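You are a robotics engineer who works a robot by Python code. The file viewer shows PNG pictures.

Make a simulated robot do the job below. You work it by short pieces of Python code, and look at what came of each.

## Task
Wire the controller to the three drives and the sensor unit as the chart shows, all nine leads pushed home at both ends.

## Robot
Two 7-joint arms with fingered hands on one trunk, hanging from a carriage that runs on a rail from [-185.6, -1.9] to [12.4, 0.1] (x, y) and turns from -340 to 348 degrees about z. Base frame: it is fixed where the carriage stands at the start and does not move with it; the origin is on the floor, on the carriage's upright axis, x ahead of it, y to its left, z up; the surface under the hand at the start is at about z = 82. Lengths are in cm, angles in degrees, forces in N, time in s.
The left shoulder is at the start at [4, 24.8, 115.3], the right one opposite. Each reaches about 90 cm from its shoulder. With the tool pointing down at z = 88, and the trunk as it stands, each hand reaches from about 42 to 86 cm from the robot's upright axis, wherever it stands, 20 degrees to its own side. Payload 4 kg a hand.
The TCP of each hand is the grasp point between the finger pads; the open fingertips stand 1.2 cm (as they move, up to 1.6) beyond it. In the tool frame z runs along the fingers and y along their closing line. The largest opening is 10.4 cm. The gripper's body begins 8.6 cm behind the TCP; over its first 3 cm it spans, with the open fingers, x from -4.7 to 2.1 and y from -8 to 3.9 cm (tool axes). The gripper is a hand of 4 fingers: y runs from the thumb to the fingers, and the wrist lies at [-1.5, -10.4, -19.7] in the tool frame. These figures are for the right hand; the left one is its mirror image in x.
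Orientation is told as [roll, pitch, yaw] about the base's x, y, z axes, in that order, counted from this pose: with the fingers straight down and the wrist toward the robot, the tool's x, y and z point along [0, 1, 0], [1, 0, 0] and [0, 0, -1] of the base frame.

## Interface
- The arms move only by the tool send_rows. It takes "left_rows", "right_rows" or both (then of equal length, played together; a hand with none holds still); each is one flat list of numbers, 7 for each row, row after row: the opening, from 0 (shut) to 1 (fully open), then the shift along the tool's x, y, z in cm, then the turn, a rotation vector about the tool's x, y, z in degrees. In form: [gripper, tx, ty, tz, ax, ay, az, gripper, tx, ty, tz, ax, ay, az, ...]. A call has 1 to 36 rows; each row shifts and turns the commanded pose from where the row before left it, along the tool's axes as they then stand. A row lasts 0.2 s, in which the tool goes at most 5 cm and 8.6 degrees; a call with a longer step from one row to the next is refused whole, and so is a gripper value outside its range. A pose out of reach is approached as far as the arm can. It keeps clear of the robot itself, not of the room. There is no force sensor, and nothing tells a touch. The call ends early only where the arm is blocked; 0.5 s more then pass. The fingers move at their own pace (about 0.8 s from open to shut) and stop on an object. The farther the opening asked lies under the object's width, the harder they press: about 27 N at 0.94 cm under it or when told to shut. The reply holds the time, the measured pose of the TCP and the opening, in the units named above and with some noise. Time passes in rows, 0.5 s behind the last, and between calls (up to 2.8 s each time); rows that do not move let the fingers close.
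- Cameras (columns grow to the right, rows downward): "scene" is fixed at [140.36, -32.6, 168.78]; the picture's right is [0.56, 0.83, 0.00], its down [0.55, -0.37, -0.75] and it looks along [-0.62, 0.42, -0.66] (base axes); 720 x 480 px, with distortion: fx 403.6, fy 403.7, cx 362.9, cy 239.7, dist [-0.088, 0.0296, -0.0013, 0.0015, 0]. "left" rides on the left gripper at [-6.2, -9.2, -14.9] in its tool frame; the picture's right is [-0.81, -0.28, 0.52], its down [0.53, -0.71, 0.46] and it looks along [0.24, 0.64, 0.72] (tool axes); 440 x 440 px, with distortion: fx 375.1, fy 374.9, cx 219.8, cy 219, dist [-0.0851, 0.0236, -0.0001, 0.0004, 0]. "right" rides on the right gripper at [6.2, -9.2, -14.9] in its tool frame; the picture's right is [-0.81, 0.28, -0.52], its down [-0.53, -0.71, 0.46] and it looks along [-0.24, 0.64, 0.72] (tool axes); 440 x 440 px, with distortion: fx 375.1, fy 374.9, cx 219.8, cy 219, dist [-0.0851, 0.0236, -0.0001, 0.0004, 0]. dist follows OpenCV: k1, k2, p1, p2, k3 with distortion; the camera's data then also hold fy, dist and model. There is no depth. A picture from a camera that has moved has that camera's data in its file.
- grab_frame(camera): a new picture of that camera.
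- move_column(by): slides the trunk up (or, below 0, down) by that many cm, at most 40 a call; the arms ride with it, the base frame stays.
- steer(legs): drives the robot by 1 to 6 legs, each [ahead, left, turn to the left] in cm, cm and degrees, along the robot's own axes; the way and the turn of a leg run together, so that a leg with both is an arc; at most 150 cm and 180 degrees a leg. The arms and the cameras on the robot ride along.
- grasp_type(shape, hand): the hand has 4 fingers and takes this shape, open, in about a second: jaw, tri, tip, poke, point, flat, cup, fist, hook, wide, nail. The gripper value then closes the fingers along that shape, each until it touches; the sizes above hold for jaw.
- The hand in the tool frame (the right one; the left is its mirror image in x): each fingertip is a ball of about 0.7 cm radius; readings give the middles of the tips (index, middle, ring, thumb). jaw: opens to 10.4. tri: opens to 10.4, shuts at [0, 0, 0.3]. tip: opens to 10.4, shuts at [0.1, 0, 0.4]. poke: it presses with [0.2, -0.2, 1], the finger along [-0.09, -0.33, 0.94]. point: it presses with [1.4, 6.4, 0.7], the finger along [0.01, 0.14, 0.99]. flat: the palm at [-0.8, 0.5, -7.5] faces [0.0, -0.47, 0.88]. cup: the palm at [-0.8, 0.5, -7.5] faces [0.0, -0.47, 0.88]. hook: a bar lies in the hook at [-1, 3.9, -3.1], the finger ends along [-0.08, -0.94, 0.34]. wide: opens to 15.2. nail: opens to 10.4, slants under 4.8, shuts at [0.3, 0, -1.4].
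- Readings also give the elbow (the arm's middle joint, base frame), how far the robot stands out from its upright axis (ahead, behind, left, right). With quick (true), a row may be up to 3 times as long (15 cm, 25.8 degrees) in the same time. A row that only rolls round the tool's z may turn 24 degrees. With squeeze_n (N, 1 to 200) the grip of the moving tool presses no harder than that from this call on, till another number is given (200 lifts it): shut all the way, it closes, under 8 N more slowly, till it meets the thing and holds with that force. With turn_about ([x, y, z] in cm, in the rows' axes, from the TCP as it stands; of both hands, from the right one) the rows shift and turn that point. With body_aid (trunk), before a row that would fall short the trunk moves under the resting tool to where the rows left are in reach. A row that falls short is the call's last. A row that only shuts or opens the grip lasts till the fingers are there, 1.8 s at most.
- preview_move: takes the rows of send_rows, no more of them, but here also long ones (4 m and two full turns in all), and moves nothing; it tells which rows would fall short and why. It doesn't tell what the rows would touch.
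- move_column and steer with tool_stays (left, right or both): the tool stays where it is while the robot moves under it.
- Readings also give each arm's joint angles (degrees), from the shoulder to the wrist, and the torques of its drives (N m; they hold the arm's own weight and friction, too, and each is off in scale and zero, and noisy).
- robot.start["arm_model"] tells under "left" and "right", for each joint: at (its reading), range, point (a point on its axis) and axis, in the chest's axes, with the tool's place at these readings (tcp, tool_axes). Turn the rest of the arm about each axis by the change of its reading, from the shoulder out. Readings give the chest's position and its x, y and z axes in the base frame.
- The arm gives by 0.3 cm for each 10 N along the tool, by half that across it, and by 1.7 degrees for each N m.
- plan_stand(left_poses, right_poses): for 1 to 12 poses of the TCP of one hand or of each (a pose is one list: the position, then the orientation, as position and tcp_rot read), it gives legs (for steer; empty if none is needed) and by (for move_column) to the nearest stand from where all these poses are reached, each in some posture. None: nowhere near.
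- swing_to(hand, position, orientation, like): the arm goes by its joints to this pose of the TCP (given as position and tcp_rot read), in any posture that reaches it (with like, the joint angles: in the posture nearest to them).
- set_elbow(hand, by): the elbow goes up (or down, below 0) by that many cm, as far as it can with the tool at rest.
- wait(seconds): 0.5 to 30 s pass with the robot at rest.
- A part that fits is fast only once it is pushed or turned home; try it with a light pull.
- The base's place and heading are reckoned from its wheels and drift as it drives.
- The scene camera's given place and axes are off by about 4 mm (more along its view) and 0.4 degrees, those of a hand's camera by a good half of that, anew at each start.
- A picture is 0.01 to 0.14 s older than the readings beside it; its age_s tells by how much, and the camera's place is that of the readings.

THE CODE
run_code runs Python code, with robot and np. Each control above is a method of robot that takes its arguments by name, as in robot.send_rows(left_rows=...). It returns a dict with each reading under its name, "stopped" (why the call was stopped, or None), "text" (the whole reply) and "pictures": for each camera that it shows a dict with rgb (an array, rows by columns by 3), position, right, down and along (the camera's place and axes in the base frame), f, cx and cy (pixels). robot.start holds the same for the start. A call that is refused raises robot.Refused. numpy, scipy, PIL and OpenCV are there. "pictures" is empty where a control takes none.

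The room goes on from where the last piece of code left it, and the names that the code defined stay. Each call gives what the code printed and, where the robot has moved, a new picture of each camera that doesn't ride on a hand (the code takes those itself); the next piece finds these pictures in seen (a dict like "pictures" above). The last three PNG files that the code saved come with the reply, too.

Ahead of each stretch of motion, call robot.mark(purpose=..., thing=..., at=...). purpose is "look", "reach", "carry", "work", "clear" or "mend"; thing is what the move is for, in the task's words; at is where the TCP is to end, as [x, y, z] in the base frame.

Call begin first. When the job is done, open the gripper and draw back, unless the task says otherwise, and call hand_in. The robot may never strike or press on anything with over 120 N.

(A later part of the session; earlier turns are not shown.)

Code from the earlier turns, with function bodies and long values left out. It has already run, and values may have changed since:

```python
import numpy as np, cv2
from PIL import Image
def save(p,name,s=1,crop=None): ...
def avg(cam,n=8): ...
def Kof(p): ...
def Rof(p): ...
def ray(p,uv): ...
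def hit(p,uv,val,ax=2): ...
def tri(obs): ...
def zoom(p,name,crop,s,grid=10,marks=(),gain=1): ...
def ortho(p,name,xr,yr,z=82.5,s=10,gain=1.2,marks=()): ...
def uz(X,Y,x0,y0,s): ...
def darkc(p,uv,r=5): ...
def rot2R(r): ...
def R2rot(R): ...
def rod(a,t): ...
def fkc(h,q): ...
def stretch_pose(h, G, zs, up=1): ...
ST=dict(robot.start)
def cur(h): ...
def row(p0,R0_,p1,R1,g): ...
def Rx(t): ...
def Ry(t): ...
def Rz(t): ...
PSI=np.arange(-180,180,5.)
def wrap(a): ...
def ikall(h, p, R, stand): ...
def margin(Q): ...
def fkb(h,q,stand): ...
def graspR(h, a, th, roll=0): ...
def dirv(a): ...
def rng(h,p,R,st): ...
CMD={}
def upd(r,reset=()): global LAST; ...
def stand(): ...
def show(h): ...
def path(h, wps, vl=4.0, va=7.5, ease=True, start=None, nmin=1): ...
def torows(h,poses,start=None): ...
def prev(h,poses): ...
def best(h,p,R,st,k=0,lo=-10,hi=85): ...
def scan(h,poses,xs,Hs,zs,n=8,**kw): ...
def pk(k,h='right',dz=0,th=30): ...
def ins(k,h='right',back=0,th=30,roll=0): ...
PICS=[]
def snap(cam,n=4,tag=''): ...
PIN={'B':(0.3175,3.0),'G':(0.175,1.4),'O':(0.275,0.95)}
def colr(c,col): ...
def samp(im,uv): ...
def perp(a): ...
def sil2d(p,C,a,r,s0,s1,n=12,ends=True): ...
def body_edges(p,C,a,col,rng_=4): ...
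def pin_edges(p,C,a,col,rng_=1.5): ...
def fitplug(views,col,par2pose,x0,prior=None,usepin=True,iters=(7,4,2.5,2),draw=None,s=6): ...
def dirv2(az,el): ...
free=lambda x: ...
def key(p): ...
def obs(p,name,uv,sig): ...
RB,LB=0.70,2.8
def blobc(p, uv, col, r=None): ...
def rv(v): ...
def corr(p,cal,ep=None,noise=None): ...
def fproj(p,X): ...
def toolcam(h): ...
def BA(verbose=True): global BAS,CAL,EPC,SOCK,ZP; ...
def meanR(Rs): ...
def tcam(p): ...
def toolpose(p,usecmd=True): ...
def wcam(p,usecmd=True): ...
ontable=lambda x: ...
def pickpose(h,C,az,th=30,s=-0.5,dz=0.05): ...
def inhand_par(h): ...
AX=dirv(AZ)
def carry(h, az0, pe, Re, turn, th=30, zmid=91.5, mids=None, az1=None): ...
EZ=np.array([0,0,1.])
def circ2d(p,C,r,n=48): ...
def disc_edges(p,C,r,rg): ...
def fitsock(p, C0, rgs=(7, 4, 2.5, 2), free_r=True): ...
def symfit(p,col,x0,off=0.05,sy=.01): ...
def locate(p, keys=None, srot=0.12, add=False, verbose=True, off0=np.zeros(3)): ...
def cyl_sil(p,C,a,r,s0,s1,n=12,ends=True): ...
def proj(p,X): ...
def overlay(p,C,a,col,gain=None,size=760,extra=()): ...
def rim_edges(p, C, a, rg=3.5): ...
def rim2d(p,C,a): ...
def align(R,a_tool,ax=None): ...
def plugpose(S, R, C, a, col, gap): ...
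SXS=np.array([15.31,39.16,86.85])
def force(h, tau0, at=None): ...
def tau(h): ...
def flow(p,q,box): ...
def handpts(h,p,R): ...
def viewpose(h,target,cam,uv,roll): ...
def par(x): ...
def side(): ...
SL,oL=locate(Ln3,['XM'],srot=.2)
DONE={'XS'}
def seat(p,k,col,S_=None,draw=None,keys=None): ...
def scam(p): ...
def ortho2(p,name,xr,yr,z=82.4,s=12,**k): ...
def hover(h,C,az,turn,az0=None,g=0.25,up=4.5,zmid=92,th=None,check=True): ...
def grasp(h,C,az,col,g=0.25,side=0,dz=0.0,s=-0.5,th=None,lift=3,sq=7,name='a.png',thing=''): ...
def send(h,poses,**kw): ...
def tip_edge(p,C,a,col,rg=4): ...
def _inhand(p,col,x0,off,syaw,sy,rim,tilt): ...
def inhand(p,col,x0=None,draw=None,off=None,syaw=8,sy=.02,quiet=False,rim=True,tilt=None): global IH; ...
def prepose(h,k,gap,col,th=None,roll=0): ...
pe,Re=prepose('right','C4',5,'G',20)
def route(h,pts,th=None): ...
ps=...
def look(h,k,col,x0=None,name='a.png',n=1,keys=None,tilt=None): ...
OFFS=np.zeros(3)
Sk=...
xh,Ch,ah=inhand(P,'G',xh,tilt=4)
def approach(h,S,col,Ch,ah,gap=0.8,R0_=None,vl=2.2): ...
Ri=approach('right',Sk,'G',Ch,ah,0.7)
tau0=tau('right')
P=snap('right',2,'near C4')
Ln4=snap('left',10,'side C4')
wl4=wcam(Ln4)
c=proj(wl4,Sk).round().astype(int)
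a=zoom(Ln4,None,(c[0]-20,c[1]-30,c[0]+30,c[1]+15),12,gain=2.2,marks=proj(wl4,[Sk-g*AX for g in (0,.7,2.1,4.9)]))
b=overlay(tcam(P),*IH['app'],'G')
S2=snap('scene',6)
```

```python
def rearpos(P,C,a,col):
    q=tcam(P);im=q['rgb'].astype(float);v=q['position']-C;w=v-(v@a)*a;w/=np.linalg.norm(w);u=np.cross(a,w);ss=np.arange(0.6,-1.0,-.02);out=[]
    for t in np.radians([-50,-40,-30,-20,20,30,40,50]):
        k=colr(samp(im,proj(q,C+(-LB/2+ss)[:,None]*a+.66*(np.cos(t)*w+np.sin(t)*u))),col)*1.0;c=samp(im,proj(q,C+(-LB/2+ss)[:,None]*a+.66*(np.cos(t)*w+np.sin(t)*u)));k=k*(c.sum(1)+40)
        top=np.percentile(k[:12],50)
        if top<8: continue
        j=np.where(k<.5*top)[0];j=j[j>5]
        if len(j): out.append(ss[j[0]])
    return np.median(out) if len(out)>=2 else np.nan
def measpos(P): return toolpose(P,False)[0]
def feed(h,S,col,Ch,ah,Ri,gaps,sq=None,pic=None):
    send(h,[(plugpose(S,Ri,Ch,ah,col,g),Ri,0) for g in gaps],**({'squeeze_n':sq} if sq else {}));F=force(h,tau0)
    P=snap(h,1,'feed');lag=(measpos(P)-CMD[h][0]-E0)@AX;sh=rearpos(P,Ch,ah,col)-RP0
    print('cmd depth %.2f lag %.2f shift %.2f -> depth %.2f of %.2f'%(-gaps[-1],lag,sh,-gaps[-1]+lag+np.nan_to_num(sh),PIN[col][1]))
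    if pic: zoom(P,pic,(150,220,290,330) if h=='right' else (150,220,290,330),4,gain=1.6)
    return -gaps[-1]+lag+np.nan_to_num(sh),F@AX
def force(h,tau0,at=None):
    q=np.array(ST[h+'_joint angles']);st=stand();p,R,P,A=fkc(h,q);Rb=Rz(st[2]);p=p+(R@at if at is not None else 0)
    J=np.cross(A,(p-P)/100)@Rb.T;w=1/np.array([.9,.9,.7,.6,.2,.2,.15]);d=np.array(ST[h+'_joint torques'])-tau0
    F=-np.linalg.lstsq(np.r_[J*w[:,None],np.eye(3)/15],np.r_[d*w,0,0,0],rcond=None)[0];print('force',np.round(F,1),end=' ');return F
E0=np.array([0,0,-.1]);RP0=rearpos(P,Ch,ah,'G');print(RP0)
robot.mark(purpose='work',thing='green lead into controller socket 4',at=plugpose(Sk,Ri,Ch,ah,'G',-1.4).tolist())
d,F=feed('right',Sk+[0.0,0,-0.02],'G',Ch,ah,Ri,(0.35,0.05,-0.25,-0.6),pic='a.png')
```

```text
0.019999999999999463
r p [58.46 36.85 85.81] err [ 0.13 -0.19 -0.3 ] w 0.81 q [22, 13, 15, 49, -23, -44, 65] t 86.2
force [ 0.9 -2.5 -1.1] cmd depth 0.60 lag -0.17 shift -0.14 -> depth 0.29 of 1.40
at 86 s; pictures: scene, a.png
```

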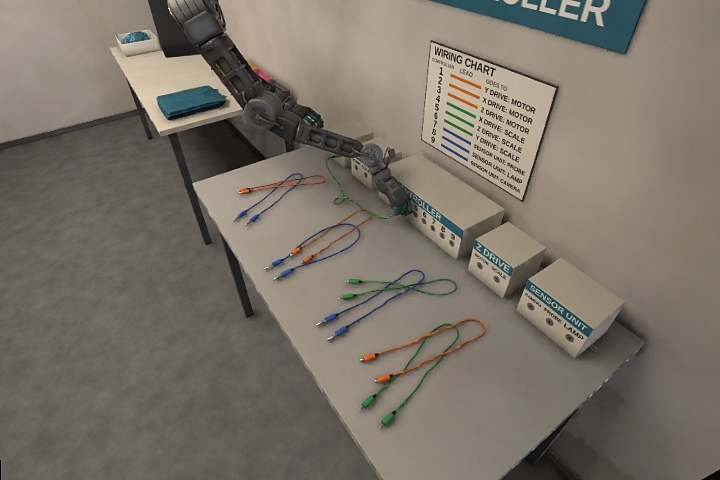

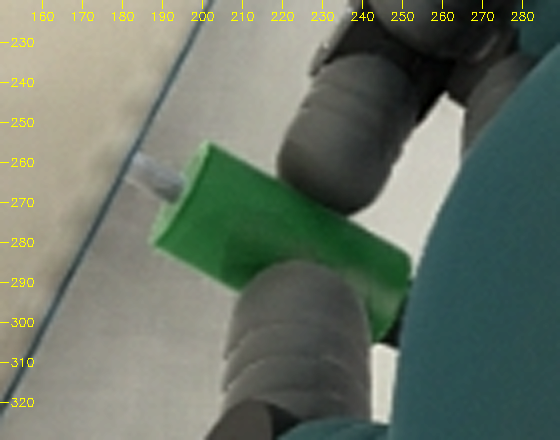

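```python
up=np.array([-0.05,0,0.13])
d,F=feed('right',Sk+up,'G',Ch,ah,Ri,(-1.0,-1.4),sq=16)
if d>0.55:
    d,F=feed('right',Sk+up*1.5,'G',Ch,ah,Ri,(-1.8,-2.2,-2.5),pic='a.png')
Ln4=snap('left',6,'side C4');zoom(Ln4,'b.png',(c[0]-20,c[1]-30,c[0]+30,c[1]+15),10,gain=2.2,marks=proj(wl4,[Sk-g*AX for g in (0,2.8,3.8)]))
```

```text
r p [58.42 37.47 85.93] err [ 0.14 -0.37 -0.33] w 0.78 q [24, 12, 15, 47, -24, -44, 66] t 87.1
force [ 1.6 -6.1 -1.2] cmd depth 1.40 lag -0.42 shift -0.22 -> depth 0.76 of 1.40
r p [58.39 38.26 86.02] err [ 0.15 -0.68 -0.3 ] w 0.76 q [26, 12, 15, 44, -25, -44, 67] t 88.5
force [ 2.5 -9.3 -2. ] cmd depth 2.50 lag -0.76 shift -0.20 -> depth 1.54 of 1.40
at 88 s; pictures: scene, a.png, b.png
```

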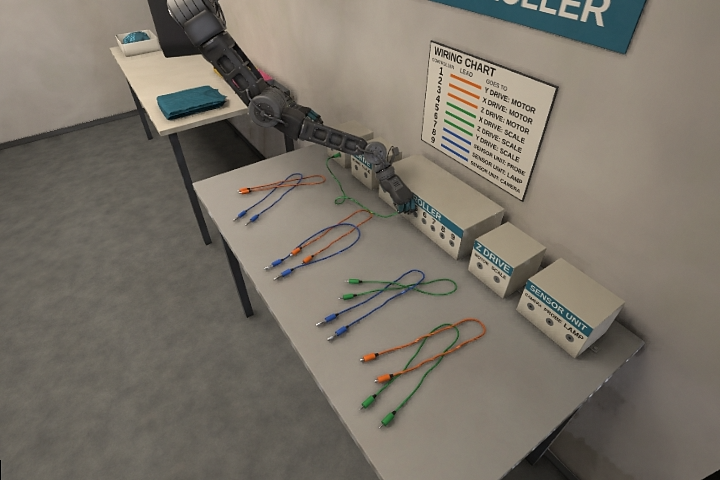

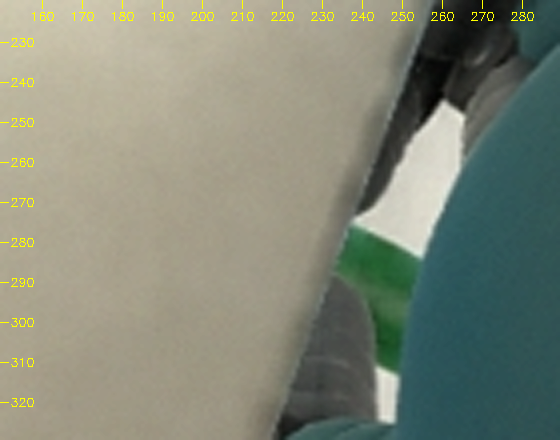

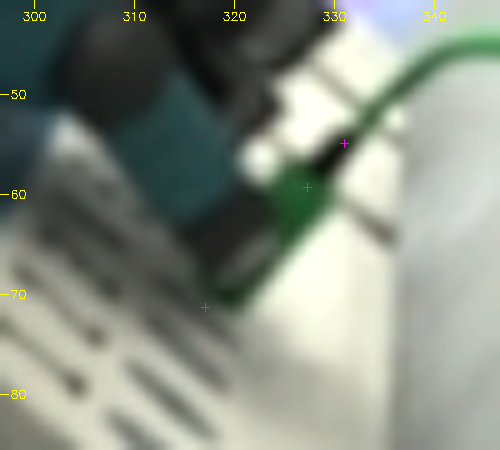

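```python
ims=[zoom(Ln4,None,(c[0]-20,c[1]-30,c[0]+30,c[1]+15),10,gain=2.2,marks=proj(wl4,[Sk-g*AX for g in (0,2.8,3.8)]))]
d,F=feed('right',Sk+up*1.5,'G',Ch,ah,Ri,(-2.75,-3.0),sq=20)
Ln4=snap('left',6,'side C4');ims.append(zoom(Ln4,None,(c[0]-20,c[1]-30,c[0]+30,c[1]+15),10,gain=2.2,marks=proj(wl4,[Sk-g*AX for g in (0,2.8,3.8)])))
Image.fromarray(np.hstack(ims)).save('a.png');print(ST['right_fingertips'])
```

```text
r p [58.38 38.68 86.05] err [ 0.14 -0.76 -0.27] w 0.75 q [27, 12, 14, 43, -26, -43, 67] t 89.2
force [  1.8 -10.4  -1. ] cmd depth 3.00 lag -0.78 shift nan -> depth 2.22 of 1.40
[[0.23, 0.98, -1.38], [-0.95, -0.29, -5.9], [-2.51, -0.35, -6.56], [0.1, -1.27, -1.48]]
at 89 s; pictures: scene, a.png
```

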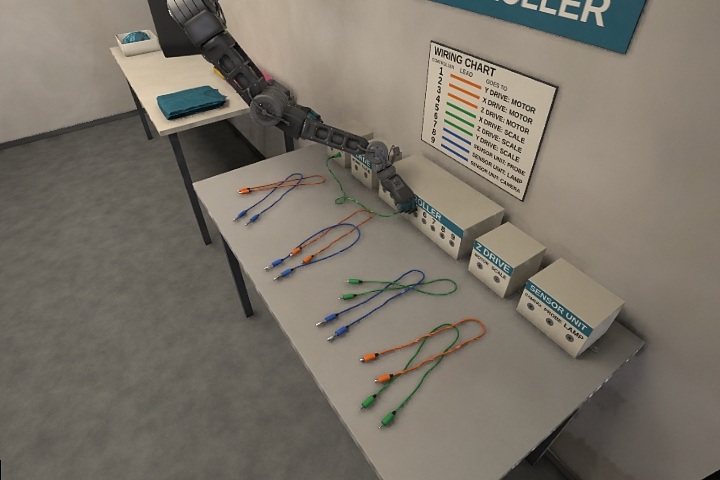

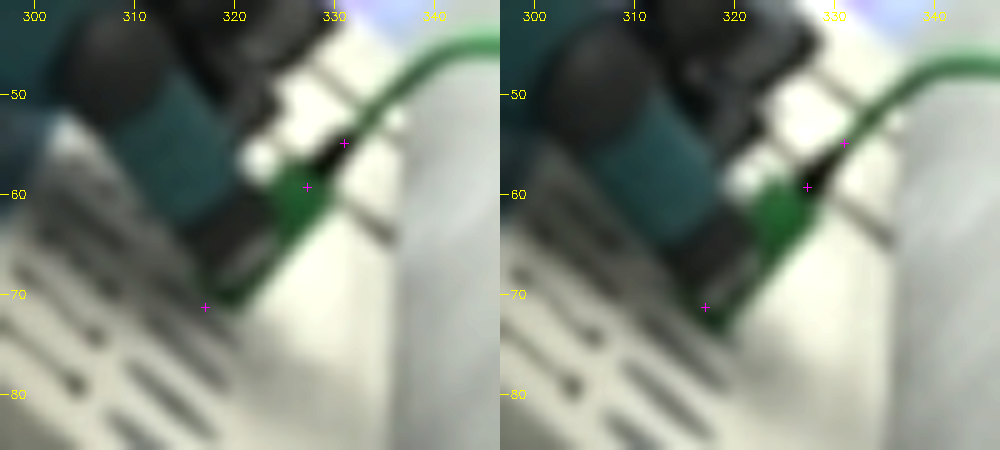

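```python
ims=ims[1:]
def side():
    L=snap('left',6,'side C4');ims.append(zoom(L,None,(c[0]-20,c[1]-30,c[0]+30,c[1]+15),10,gain=2.2,marks=proj(wl4,[Sk-g*AX for g in (0,2.8,3.8)])))
d,F=feed('right',Sk+up*1.5,'G',Ch,ah,Ri,(-3.3,));side()
d,F=feed('right',Sk+up*.5,'G',Ch,ah,Ri,(-2.6,-2.0,-1.55));side()
Image.fromarray(np.hstack(ims)).save('a.png')
```

```text
r p [58.43 38.78 85.99] err [ 0.2  -0.96 -0.33] w 0.75 q [27, 12, 14, 42, -26, -43, 68] t 89.8
force [  1.1 -14.6   0.3] cmd depth 3.30 lag -1.00 shift nan -> depth 2.30 of 1.40
r p [58.18 38.43 86.08] err [-0.12  0.44 -0.11] w 0.59 q [24, 12, 15, 46, -24, -44, 66] t 90.7
force [ 4.   6.2 -4.7] cmd depth 1.55 lag 0.40 shift -0.04 -> depth 1.91 of 1.40
at 91 s; pictures: scene, a.png
```

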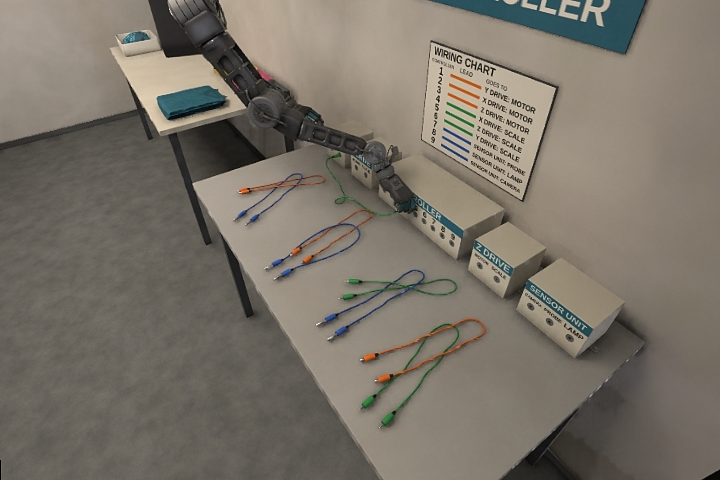

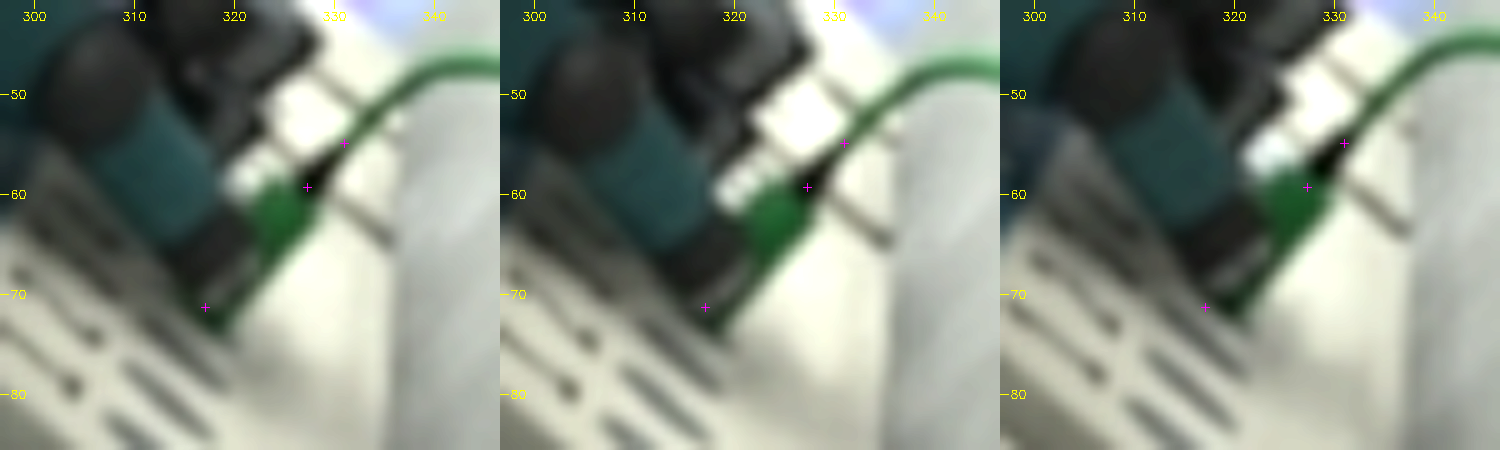

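```python
def release(h,k,col,Ri,name='a.png',back=7,up=4.5,g=0.27,keys=None,Rb_=None):
    p0=CMD[h][0];pm=cur(h)[0];pr_=p0+AX*((pm-p0)@AX)
    robot.mark(purpose='clear',thing='lead at '+k,at=(pr_+[0,-back,up]).tolist())
    Rb_=graspR(h,AX,20) if Rb_ is None else Rb_
    send(h,[(pr_,Ri,g),(pr_,Ri,g),(pr_,Ri,g)]+path(h,[(pr_+[0,-0.7,2.2],Ri,g),(pr_+[0,-back,up],Rb_,g)],vl=3,start=(pr_,Ri))[:] if False else [(pr_,Ri,g)]*3+[(p,R,g) for p,R,_ in path(h,[(pr_+[0,-0.7,2.2],Ri,None),(pr_+[0,-back,up],Rb_,None)],vl=3,start=(pr_,Ri))])
    DONE.add(k);P=snap(h,3,k+' done');L=locate(P,keys,verbose=False,off0=OFFS)
    S_=L[0] if L else {k:SOCK[k]+OFFS}
    seat(P,k,col,S_);w=wcam(P);c=proj(w,S_[k]-1.5*AX).round().astype(int);x0=int(np.clip(c[0]-55,0,330));y0=int(np.clip(c[1]-40,0,360))
    a=zoom(P,None,(x0,y0,x0+110,y0+80),6,grid=20,gain=1.4,marks=proj(w,[S_[k]-g*AX for g in (0,2.8)]))
    Image.fromarray(np.hstack([cv2.resize(P['rgb'],(480,480)),a])).save(name);return P
P=release('right','C4','G',Ri)
S2=snap('scene',6);ortho2(S2,'b.png',(0,70),(-12,42),s=12)
```

```text
r p [58.22 31.54 90.61] err [-0.08  0.11 -0.08] w 2.87 q [5, 12, 21, 75, -10, -47, 62] t 92.8
seat C4 gap -0.06 [ 3.19  8.24 -0.02 -0.03] n 44 mad 0.33 mean -0.13
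at 93 s; pictures: scene, a.png, b.png
```

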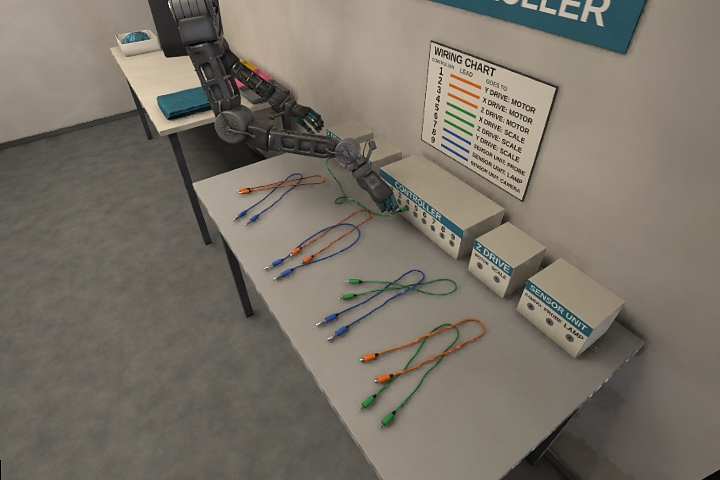

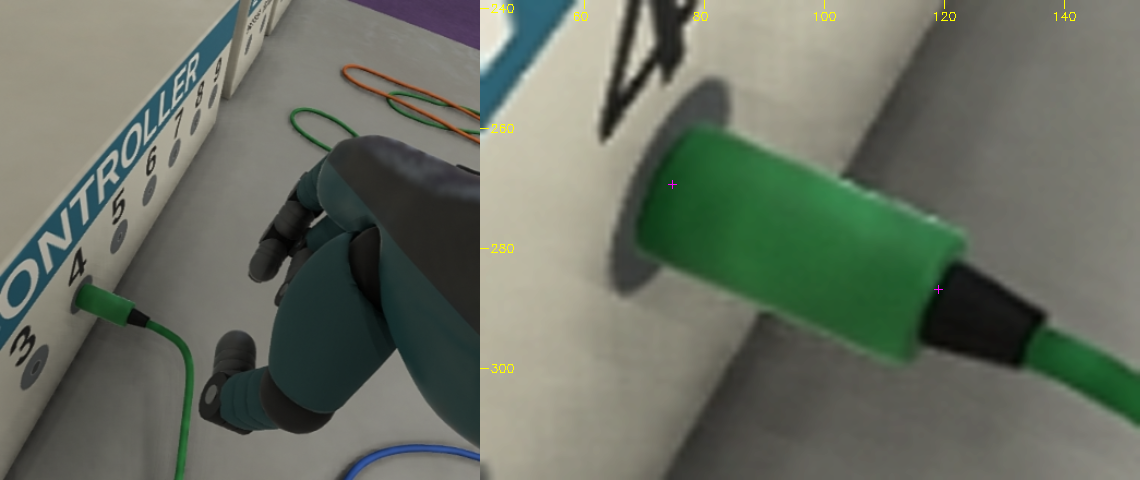

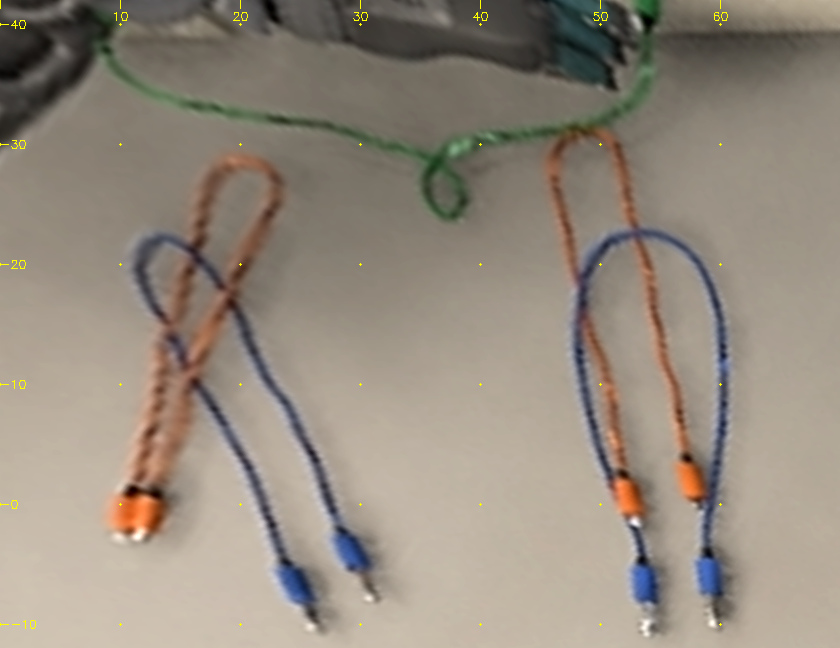

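```python
TH=14
robot.mark(purpose='reach',thing='orange lead',at=[14.3,3.8,81.5])
if hover('right',[14.2,3.2],-103,+1,g=0.15,up=3.5,zmid=93):
    P=snap('right',3,'over OA');w=wcam(P)
    x2,C2,a2,info=fitplug([w],'O',ontable,[12.35,-.8,-105],iters=(10,6,3,2));print(x2,info)
    x1,C1,a1,info=fitplug([w],'O',ontable,[10.8,-.6,-100],iters=(6,4,3,2));print(x1,info)
    print(ST['right_fingertips'])
    Image.fromarray(np.hstack([cv2.resize(P['rgb'],(640,640)),ortho(w,None,(6,22),(-5,11),z=82.45,s=40,gain=1.3,marks=[C1,C1+2.35*a1,C2,C2+2.35*a2])])).save('a.png')
```

```text
preview: 24 every row is in reach
r p [14.13  3.56 84.54] err [-0.09 -0.01 -0.11] w 1.56 q [-26, 48, -31, 106, 72, -57, -80] t 98.0
[  12.39   -0.74 -105.68] n 44 mad 0.14 mean 0.11
[  10.77   -0.77 -101.83] n 48 mad 0.13 mean 0.05
[[0.2, 1.42, -1.37], [-0.95, -0.35, -4.72], [-2.45, -0.74, -5.46], [0.2, -1.56, -1.48]]
at 98 s; pictures: scene, a.png
```

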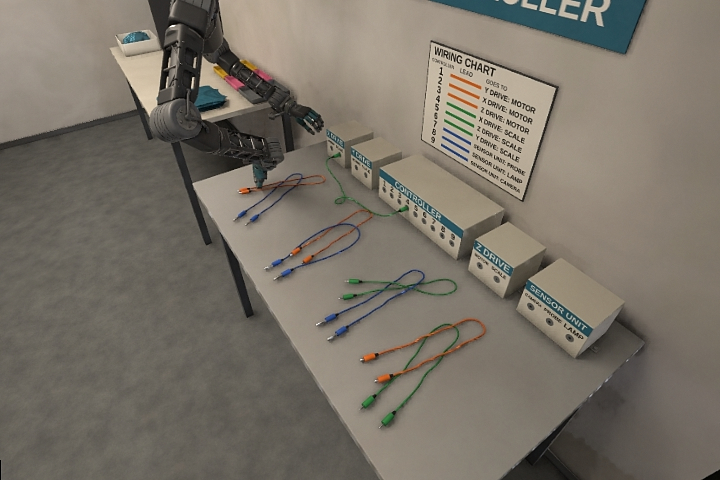

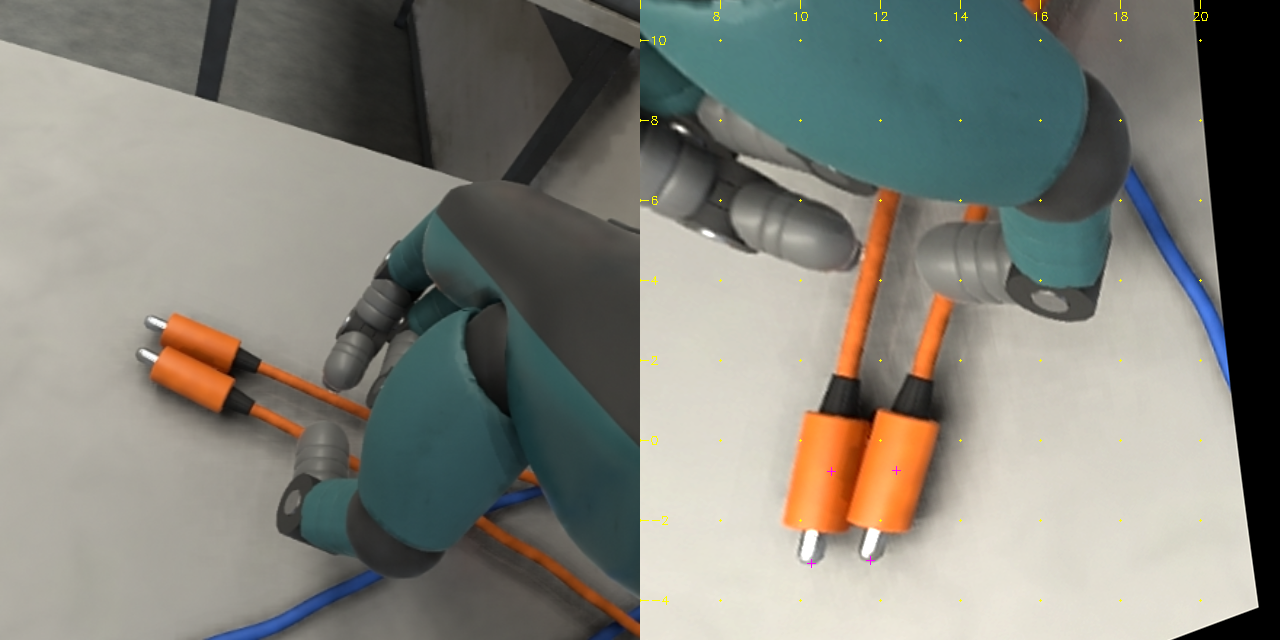

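```python
Rg=CMD['right'][1];ib=np.array([0.2,1.42,-1.37]);n_=dirv(-13);a_=dirv(-103)
p0=np.array([12.7,4.0,82.72])-Rg@ib
robot.mark(purpose='work',thing='orange lead: part its two plugs',at=(p0+4.2*n_+1.8*a_).tolist())
send('right',path('right',[(p0+[0,0,1.2],Rg,.15),(p0,Rg,.15)],vl=1.3)+path('right',[(p0+1.3*n_+.2*a_,Rg,.15),(p0+4.2*n_+1.8*a_,Rg,.15)],vl=1.0,start=(p0,Rg))[:] if False else
 [(p,R,.15) for p,R,_ in path('right',[(p0+[0,0,1.2],Rg,None),(p0,Rg,None)],vl=1.3)+path('right',[(p0+1.3*n_+.2*a_,Rg,None),(p0+4.2*n_+1.8*a_,Rg,None),(p0+4.2*n_+2.0*a_+[0,0,2.2],Rg,None)],vl=1.0,start=(p0,Rg))])
P=snap('right',2,'parted OA');w=wcam(P)
Image.fromarray(np.hstack([cv2.resize(P['rgb'],(560,560)),ortho(w,None,(7,21),(-6,8),z=82.6,s=40,gain=1.3)])).save('a.png')
```

```text
r p [17.55  0.66 83.3 ] err [-0.15  0.01 -0.24] w 1.65 q [-30, 52, -28, 103, 78, -54, -87] t 100.8
at 101 s; pictures: scene, a.png
```

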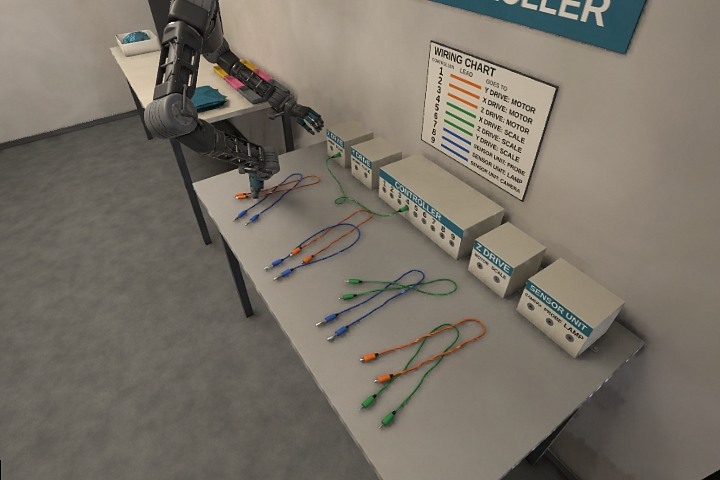

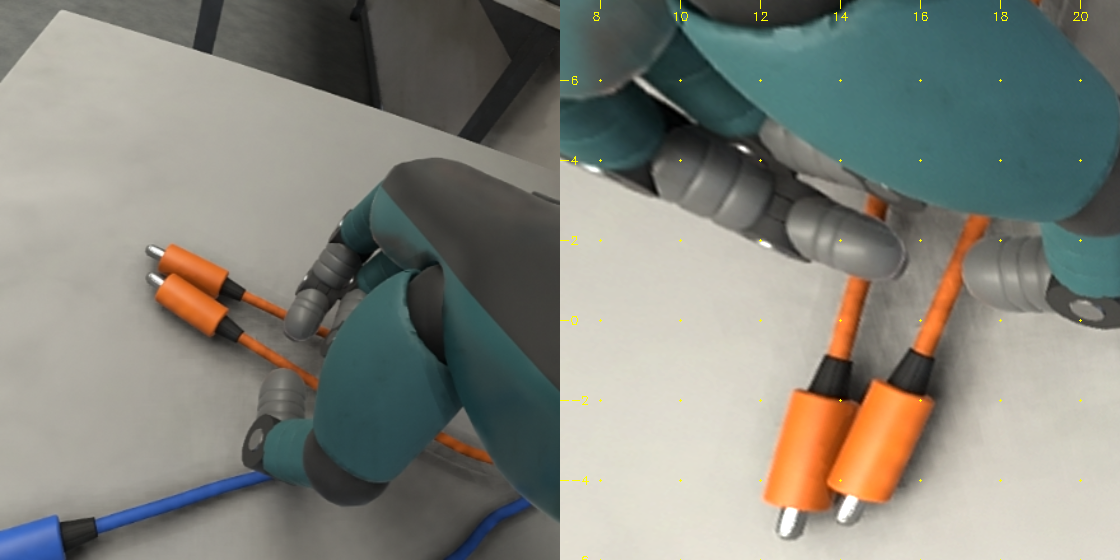

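```python
Rg=graspR('right',dirv(-108),14,12);ib=np.array([0.0,3.8,0.45])
tgt=np.array([16.5,3.2,82.85]);p0=tgt-Rg@ib
robot.mark(purpose='mend',thing='orange lead: part its two plugs',at=p0.tolist())
pc=CMD['right'][0]
send('right',path('right',[(pc+[.8,.5,2.2],CMD['right'][1],.35),(p0+[0,0,2.2],Rg,.62)],vl=2.5));print(ST['right_fingertips'])
P=snap('right',2,'over cords');w=wcam(P);ib=P['tips'][0]
Image.fromarray(np.hstack([cv2.resize(P['rgb'],(560,560)),ortho(w,None,(9,23),(-6,8),z=82.4,s=40,gain=1.3,marks=[tgt])])).save('a.png')
```

```text
r p [19.86  2.13 86.16] err [-0.12 -0.05 -0.11] w 6.34 q [-31, 56, -27, 112, 62, -54, -64] t 102.0
[[0.0, 3.84, -0.11], [-0.95, -0.35, -4.72], [-2.45, -0.74, -5.46], [-0.12, -4.06, -0.17]]
at 102 s; pictures: scene, a.png
```

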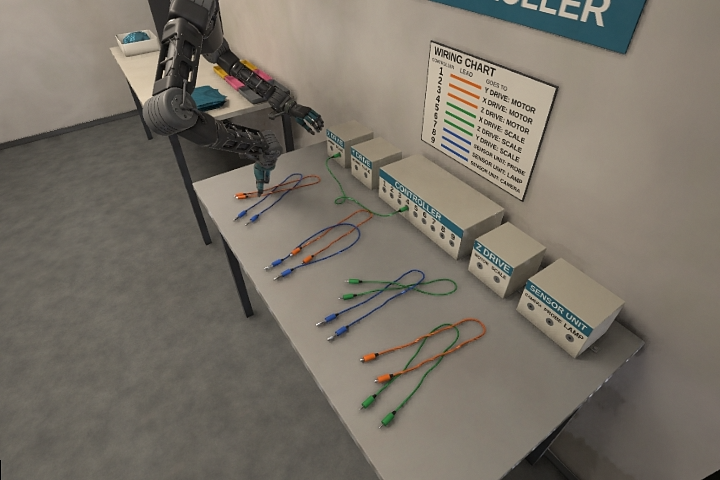

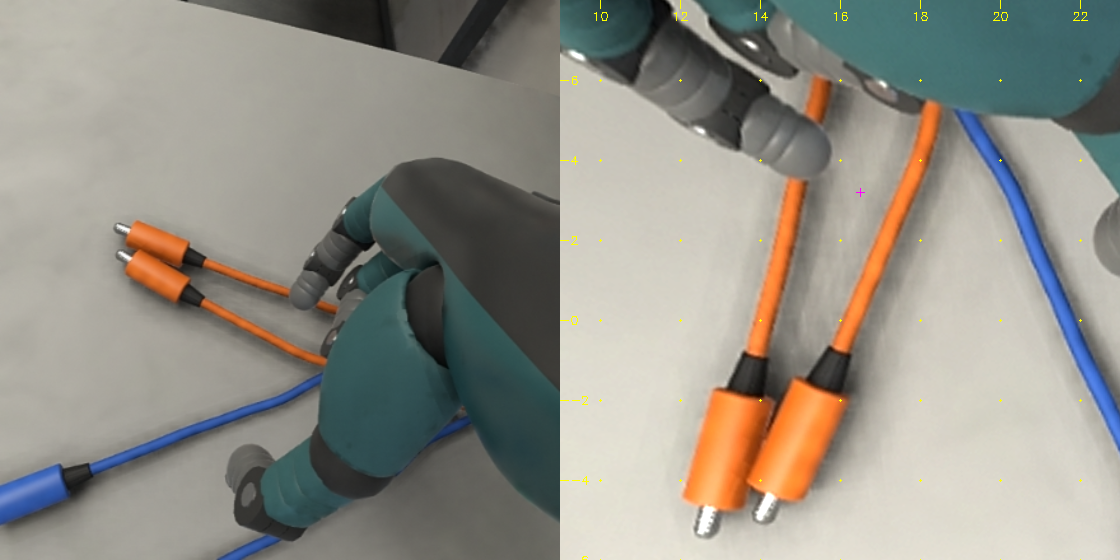

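```python
def keepg(ps,g): return [(p,R,g) for p,R,_ in ps]
ib=np.array([0,3.84,-0.11]);p0=np.array([15.85,1.5,82.82])-Rg@ib;n_=dirv(-15);a_=dirv(-105);p1=p0+3.4*n_+0.9*a_
robot.mark(purpose='mend',thing='orange lead: part its two plugs',at=p1.tolist())
send('right',keepg(path('right',[(p0+[0,0,1.2],Rg,None),(p0,Rg,None)],vl=1.3)+path('right',[(p1,Rg,None)],vl=0.8,start=(p0,Rg)),.62));print(ST['right_fingertips'])
P=snap('right',2,'parted OA');w=wcam(P)
Image.fromarray(np.hstack([cv2.resize(P['rgb'],(560,560)),ortho(w,None,(10,24),(-7,7),z=82.6,s=40,gain=1.3)])).save('a.png')
```

```text
r p [22.41 -1.41 83.6 ] err [-0.08  0.03  0.09] w 6.44 q [-35, 57, -26, 106, 67, -49, -73] t 104.4
[[-0.09, 3.93, -0.19], [-0.95, -0.35, -4.72], [-2.45, -0.74, -5.46], [0.04, -4.01, -0.21]]
at 105 s; pictures: scene, a.png
```

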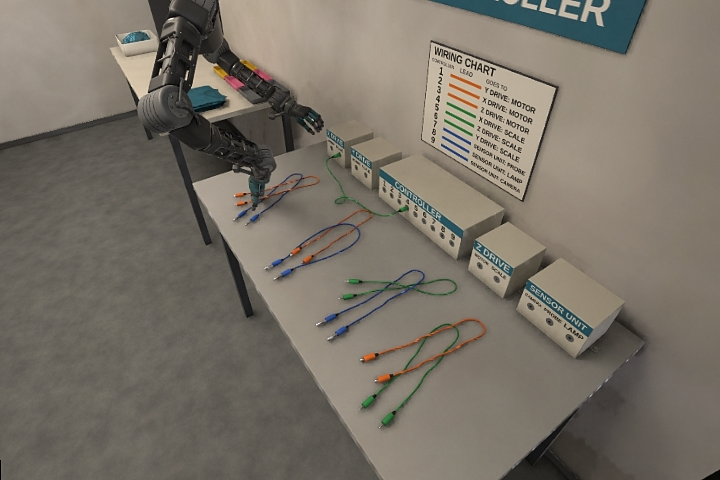

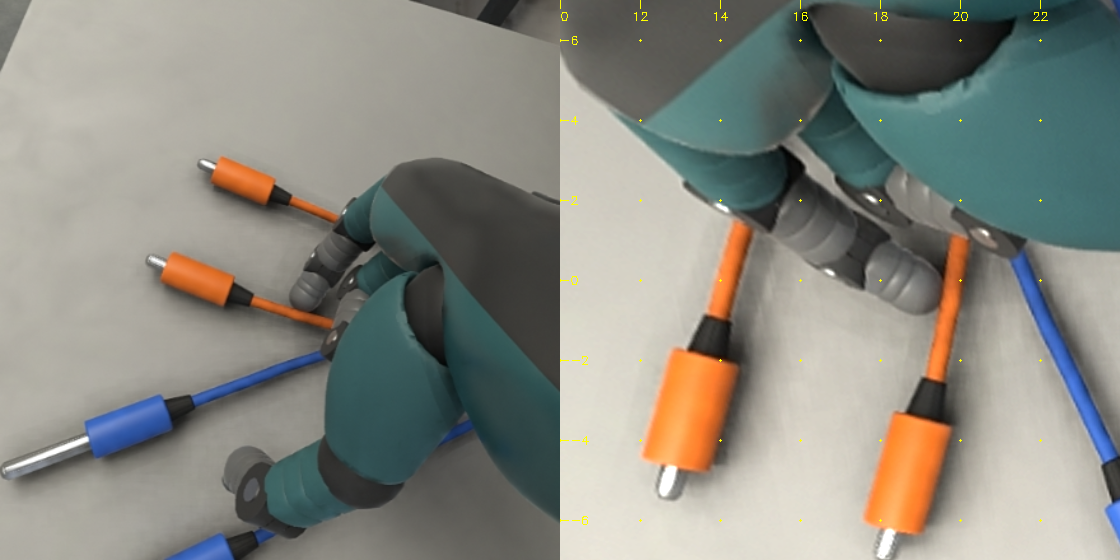

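```python
def find(h,col,g,name=None,n=2,iters=(14,7,3,2)):
    P=snap(h,n,'over plug');w=wcam(P);x,C,a,info=fitplug([w],col,ontable,g,iters=iters);print('plug',x,info)
    if name: Image.fromarray(np.hstack([cv2.resize(P['rgb'],(480,480)),ortho(w,None,(C[0]-6,C[0]+6),(C[1]-6,C[1]+6),z=82.55,s=40,gain=1.3,marks=[C,C+(1.4+PIN[col][1])*a])[:480,:480]])).save(name)
    return C,x[2],int(info.split()[1])
x,C,a,info=fitplug([w],'O',ontable,[18.7,-4.8,-102]);print(x,info)
pp,Rh_=pickpose('right',C,x[2],th=TH,s=-.5,dz=0)
robot.mark(purpose='reach',thing='orange lead, first plug',at=pp.tolist())
send('right',path('right',[(p1+[-.3,-.3,2.0],Rg,.6),(pp+[0,0,3.0],Rh_,.25)],vl=2))
C_,az,n=find('right','O',x,'b.png')
if n>=22 and np.linalg.norm(C_-C)<.8: xh,Ch,ah=grasp('right',C_,az,'O',dz=-0.03,s=-.6,thing='orange lead, first plug')
```

```text
[  18.67   -4.8  -105.5 ] n 57 mad 0.24 mean -0.00
r p [18.57 -4.43 84.1 ] err [-0.13 -0.   -0.05] w 2.98 q [-40, 58, -25, 105, 83, -46, -92] t 106.1
plug [  18.61   -4.72 -102.69] n 43 mad 0.19 mean -0.19
r p [18.53 -4.33 81.28] err [-0.12 -0.08  0.16] w 2.66 q [-35, 53, -28, 99, 82, -50, -96] t 107.1
down [ 0.18  2.03 -1.44  0.33 -2.12 -1.59] [-2.26  6.62  1.82  3.15  0.19  0.15 -0.11]
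r p [18.54 -4.31 81.29] err [-0.11 -0.06  0.17] w 1.61 q [-35, 53, -28, 99, 82, -49, -96] t 107.8
r p [18.65 -4.47 84.07] err [-0.   -0.22 -0.05] w 0.87 q [-38, 58, -26, 105, 82, -48, -92] t 109.4
inhand [ 0.68  0.03 -0.89 13.43 -2.63 -0.18 -0.17] face 3.8 sd 0.8 n 56 rim 0 tip 1 mad 0.11 alts [(np.float64(3.8), np.float64(0.4)), (np.float64(1.6), np.float64(0.57)), (np.float64(1.7), np.float64(0.58))] pin [ 2.96 -0.08 -0.34] sep 2.48 d 0.44
at 109 s; pictures: scene, b.png, a.png
```

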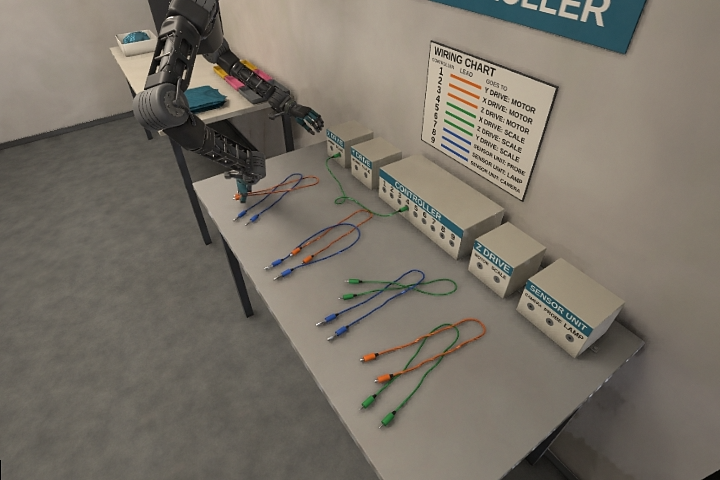

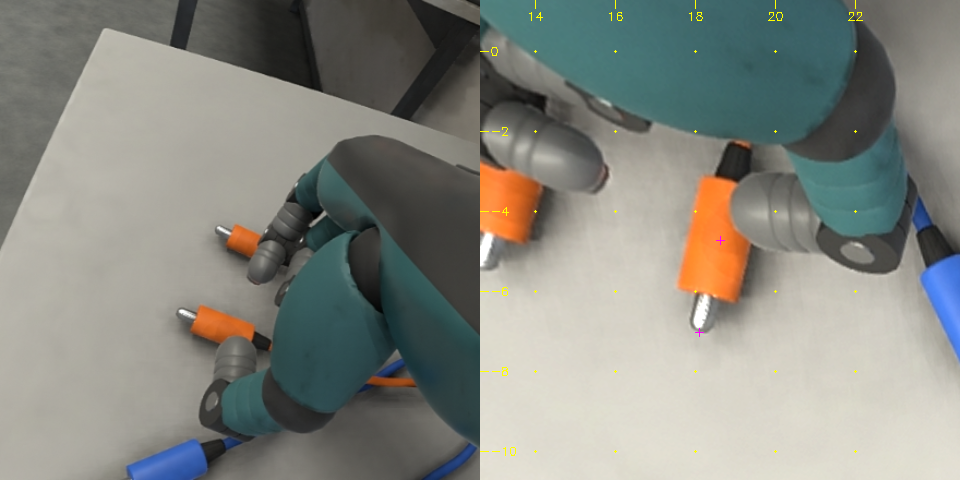

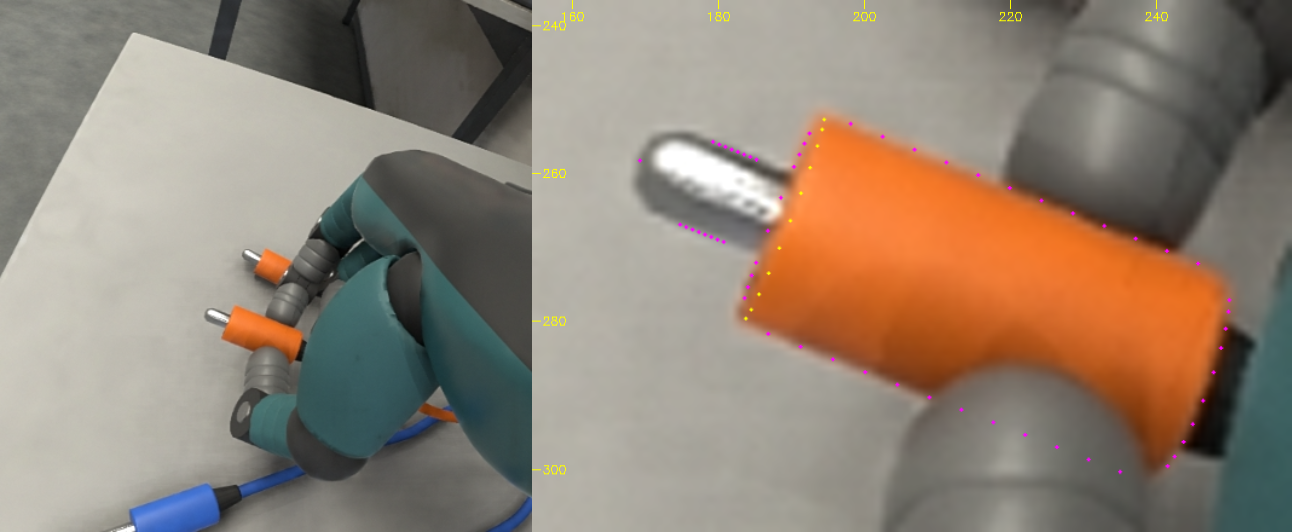

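```python
pe,Re=prepose('right','C2',5,'O',18)
ps=path('right',route('right',[((23,1,92),-135),((33,11,96),-185),((45,22,93),-238)])+[(pe,Re,None)])
if prev('right',ps):
    robot.mark(purpose='carry',thing='orange lead to controller socket 2',at=pe.tolist())
    send('right',ps,squeeze_n=10)
    (xh,Ch,ah),Sk=look('right','C2','O',xh)
```

```text
preview: 24 every row is in reach
r p [49.63 31.95 85.61] err [-0.16  0.05 -0.26] w 0.78 q [-1, 11, 9, 77, -20, -48, 80] t 114.6
inhand [ 0.66  0.   -0.95 14.33 -3.43 -0.64 -0.48] face 3.5 sd 0.3 n 51 rim 1 tip 1 mad 0.19 alts [(np.float64(3.5), np.float64(0.88)), (np.float64(3.5), np.float64(0.91)), (np.float64(3.5), np.float64(0.93))] pin [ 2.94 -0.14 -0.37] sep 2.26 d 0.33
locate {'C1': (1.127, 37), 'C2': (1.126, 48), 'C3': (1.12, 48), 'C5': (1.113, 48), 'C6': (1.108, 48), 'C7': (1.113, 48), 'C8': (1.125, 48)} off [ 0.02 -0.13  0.29] +- [0.02 0.04 0.04] rot [ 0.   -0.01 -0.07] cost 3.1
C2 [49.72 39.49 87.04]
at 115 s; pictures: scene, a.png
```

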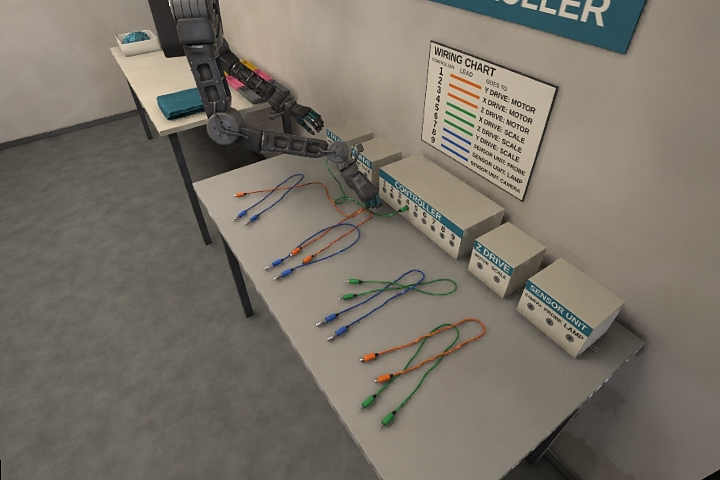

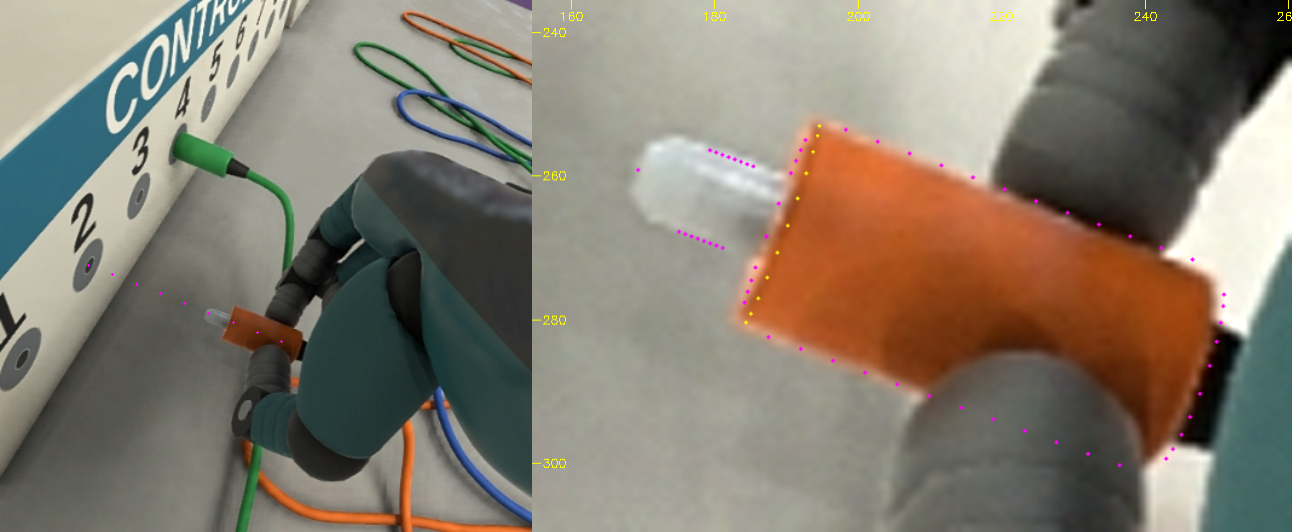

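```python
def sideview(k,col,gap,name='a.png',keys=('XM','YM','YS','C1'),hs='left',extra=None,n=8):
    L=snap(hs,n,'side '+k);r=locate(L,list(keys),srot=.25,verbose=False);w=wcam(L)
    S=r[0][k] if r else SOCK[k];D=np.linalg.norm(S-w['position']);hw=int(375*3.6/D)+3;c=proj(w,S-2.2*AX).round().astype(int)
    x0=int(np.clip(c[0]-hw,0,440-2*hw));y0=int(np.clip(c[1]-hw,0,440-2*hw));g=170/np.percentile(L['rgb'][y0:y0+2*hw,x0:x0+2*hw],80)
    Lp=PIN[col][1];im=zoom(L,None,(x0,y0,x0+2*hw,y0+2*hw),532/(2*hw),gain=g,marks=list(proj(w,[S-g*AX for g in (0,gap,gap+Lp,gap+Lp+2.8)]))+[(*q,(255,255,0)) for q in proj(w,[S-g*AX+z*EZ for g in (gap+Lp+.2,gap+Lp+2.6) for z in(-.7,.7)])])[:532,:532]
    print('px per mm %.2f'%(37.5/D))
    Image.fromarray(im if extra is None else np.hstack([im,cv2.resize(extra,(760,532))])).save(name);return L
def near(h,k,col,Sk,xh,Ch,ah,gap=0.7,side=True,**kw):
    global tau0,RP0,E0
    Pl=PICS[-1];Ri=approach(h,Sk,col,Ch,ah,gap);tau0=tau(h)
    P=snap(h,2,'near '+k);x2,C2,a2=inhand(P,col,xh);RP0=rearpos(P,Ch,ah,col);E0=(measpos(P)-P['cmd'][0]+measpos(Pl)-Pl['cmd'][0])/2
    print('err look',measpos(Pl)-Pl['cmd'][0],'near',measpos(P)-P['cmd'][0],'pin moved (base)',Ri@((C2-Ch)+(a2-ah)*(LB/2+PIN[col][1])))
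    ov=overlay(tcam(P),*IH['app'],col)
    if side: sideview(k,col,gap,extra=ov,**kw)
    else: Image.fromarray(ov).save('a.png')
    return Ri,(x2,C2,a2)
Ri,r2=near('right','C2','O',Sk,xh,Ch,ah)
```

```text
r p [49.75 36.01 85.66] err [ 0.02 -0.03 -0.3 ] w 0.82 q [8, 13, 1, 68, -23, -55, 88] t 115.9
inhand [ 0.66  0.02 -0.94 14.49 -3.01 -0.44  0.62] face 3.2 sd 0.4 n 51 rim 1 tip 1 mad 0.20 alts [(np.float64(3.2), np.float64(1.06)), (np.float64(3.2), np.float64(1.11)), (np.float64(1.8), np.float64(1.21))] pin [ 2.93 -0.1  -0.35] sep 2.36 d 0.39
err look [-0.08  0.02 -0.26] near [-0.03 -0.07 -0.16] pin moved (base) [ 0.04 -0.   -0.02]
px per mm 0.54
at 116 s; pictures: scene, a.png
```

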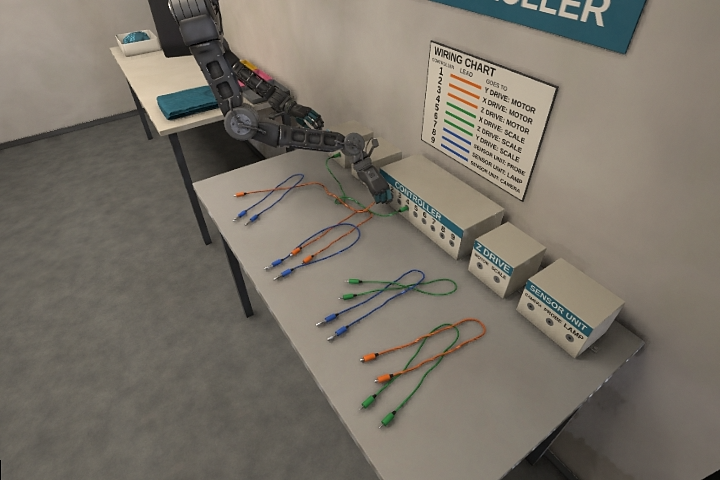

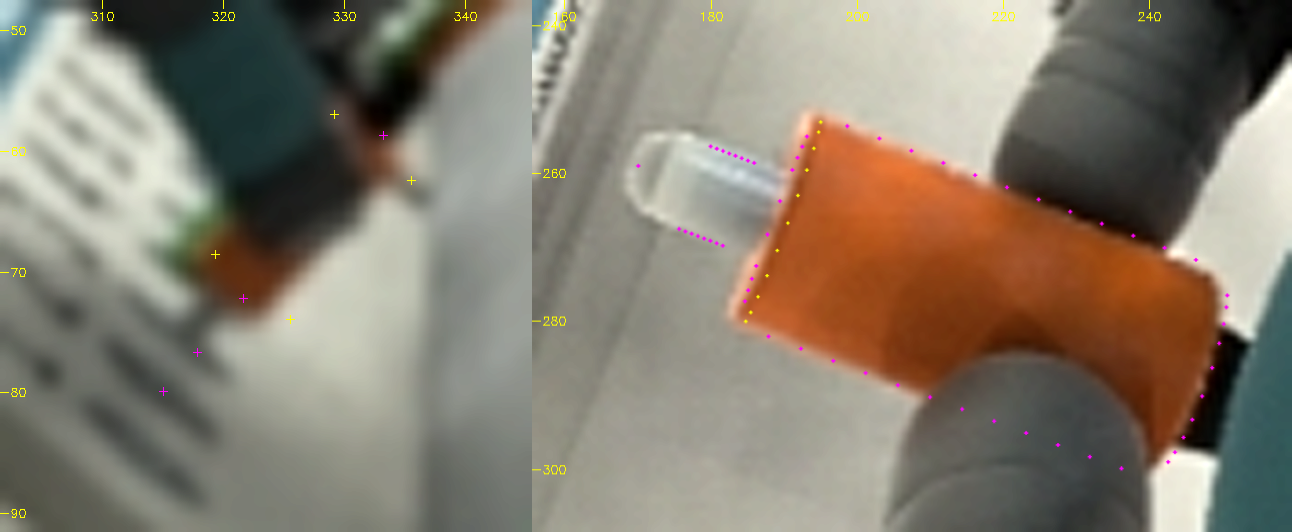

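```python
OFF=0.11
dS=np.array([0.06,0,-0.2])
robot.mark(purpose='work',thing='orange lead into controller socket 2',at=plugpose(Sk,Ri,Ch,ah,'O',-.95).tolist())
d,F=feed('right',Sk+dS,'O',Ch,ah,Ri,(0.4,0.1,-0.25,-0.6),pic='b.png')
sideview('C2','O',-d)
```

```text
r p [49.77 37.07 85.49] err [-0.01 -0.27 -0.27] w 0.86 q [11, 12, 1, 65, -24, -54, 88] t 117.2
force [ 1.  -3.8 -1.1] cmd depth 0.60 lag -0.35 shift -0.12 -> depth 0.13 of 0.95
px per mm 0.54
at 117 s; pictures: scene, b.png, a.png
```

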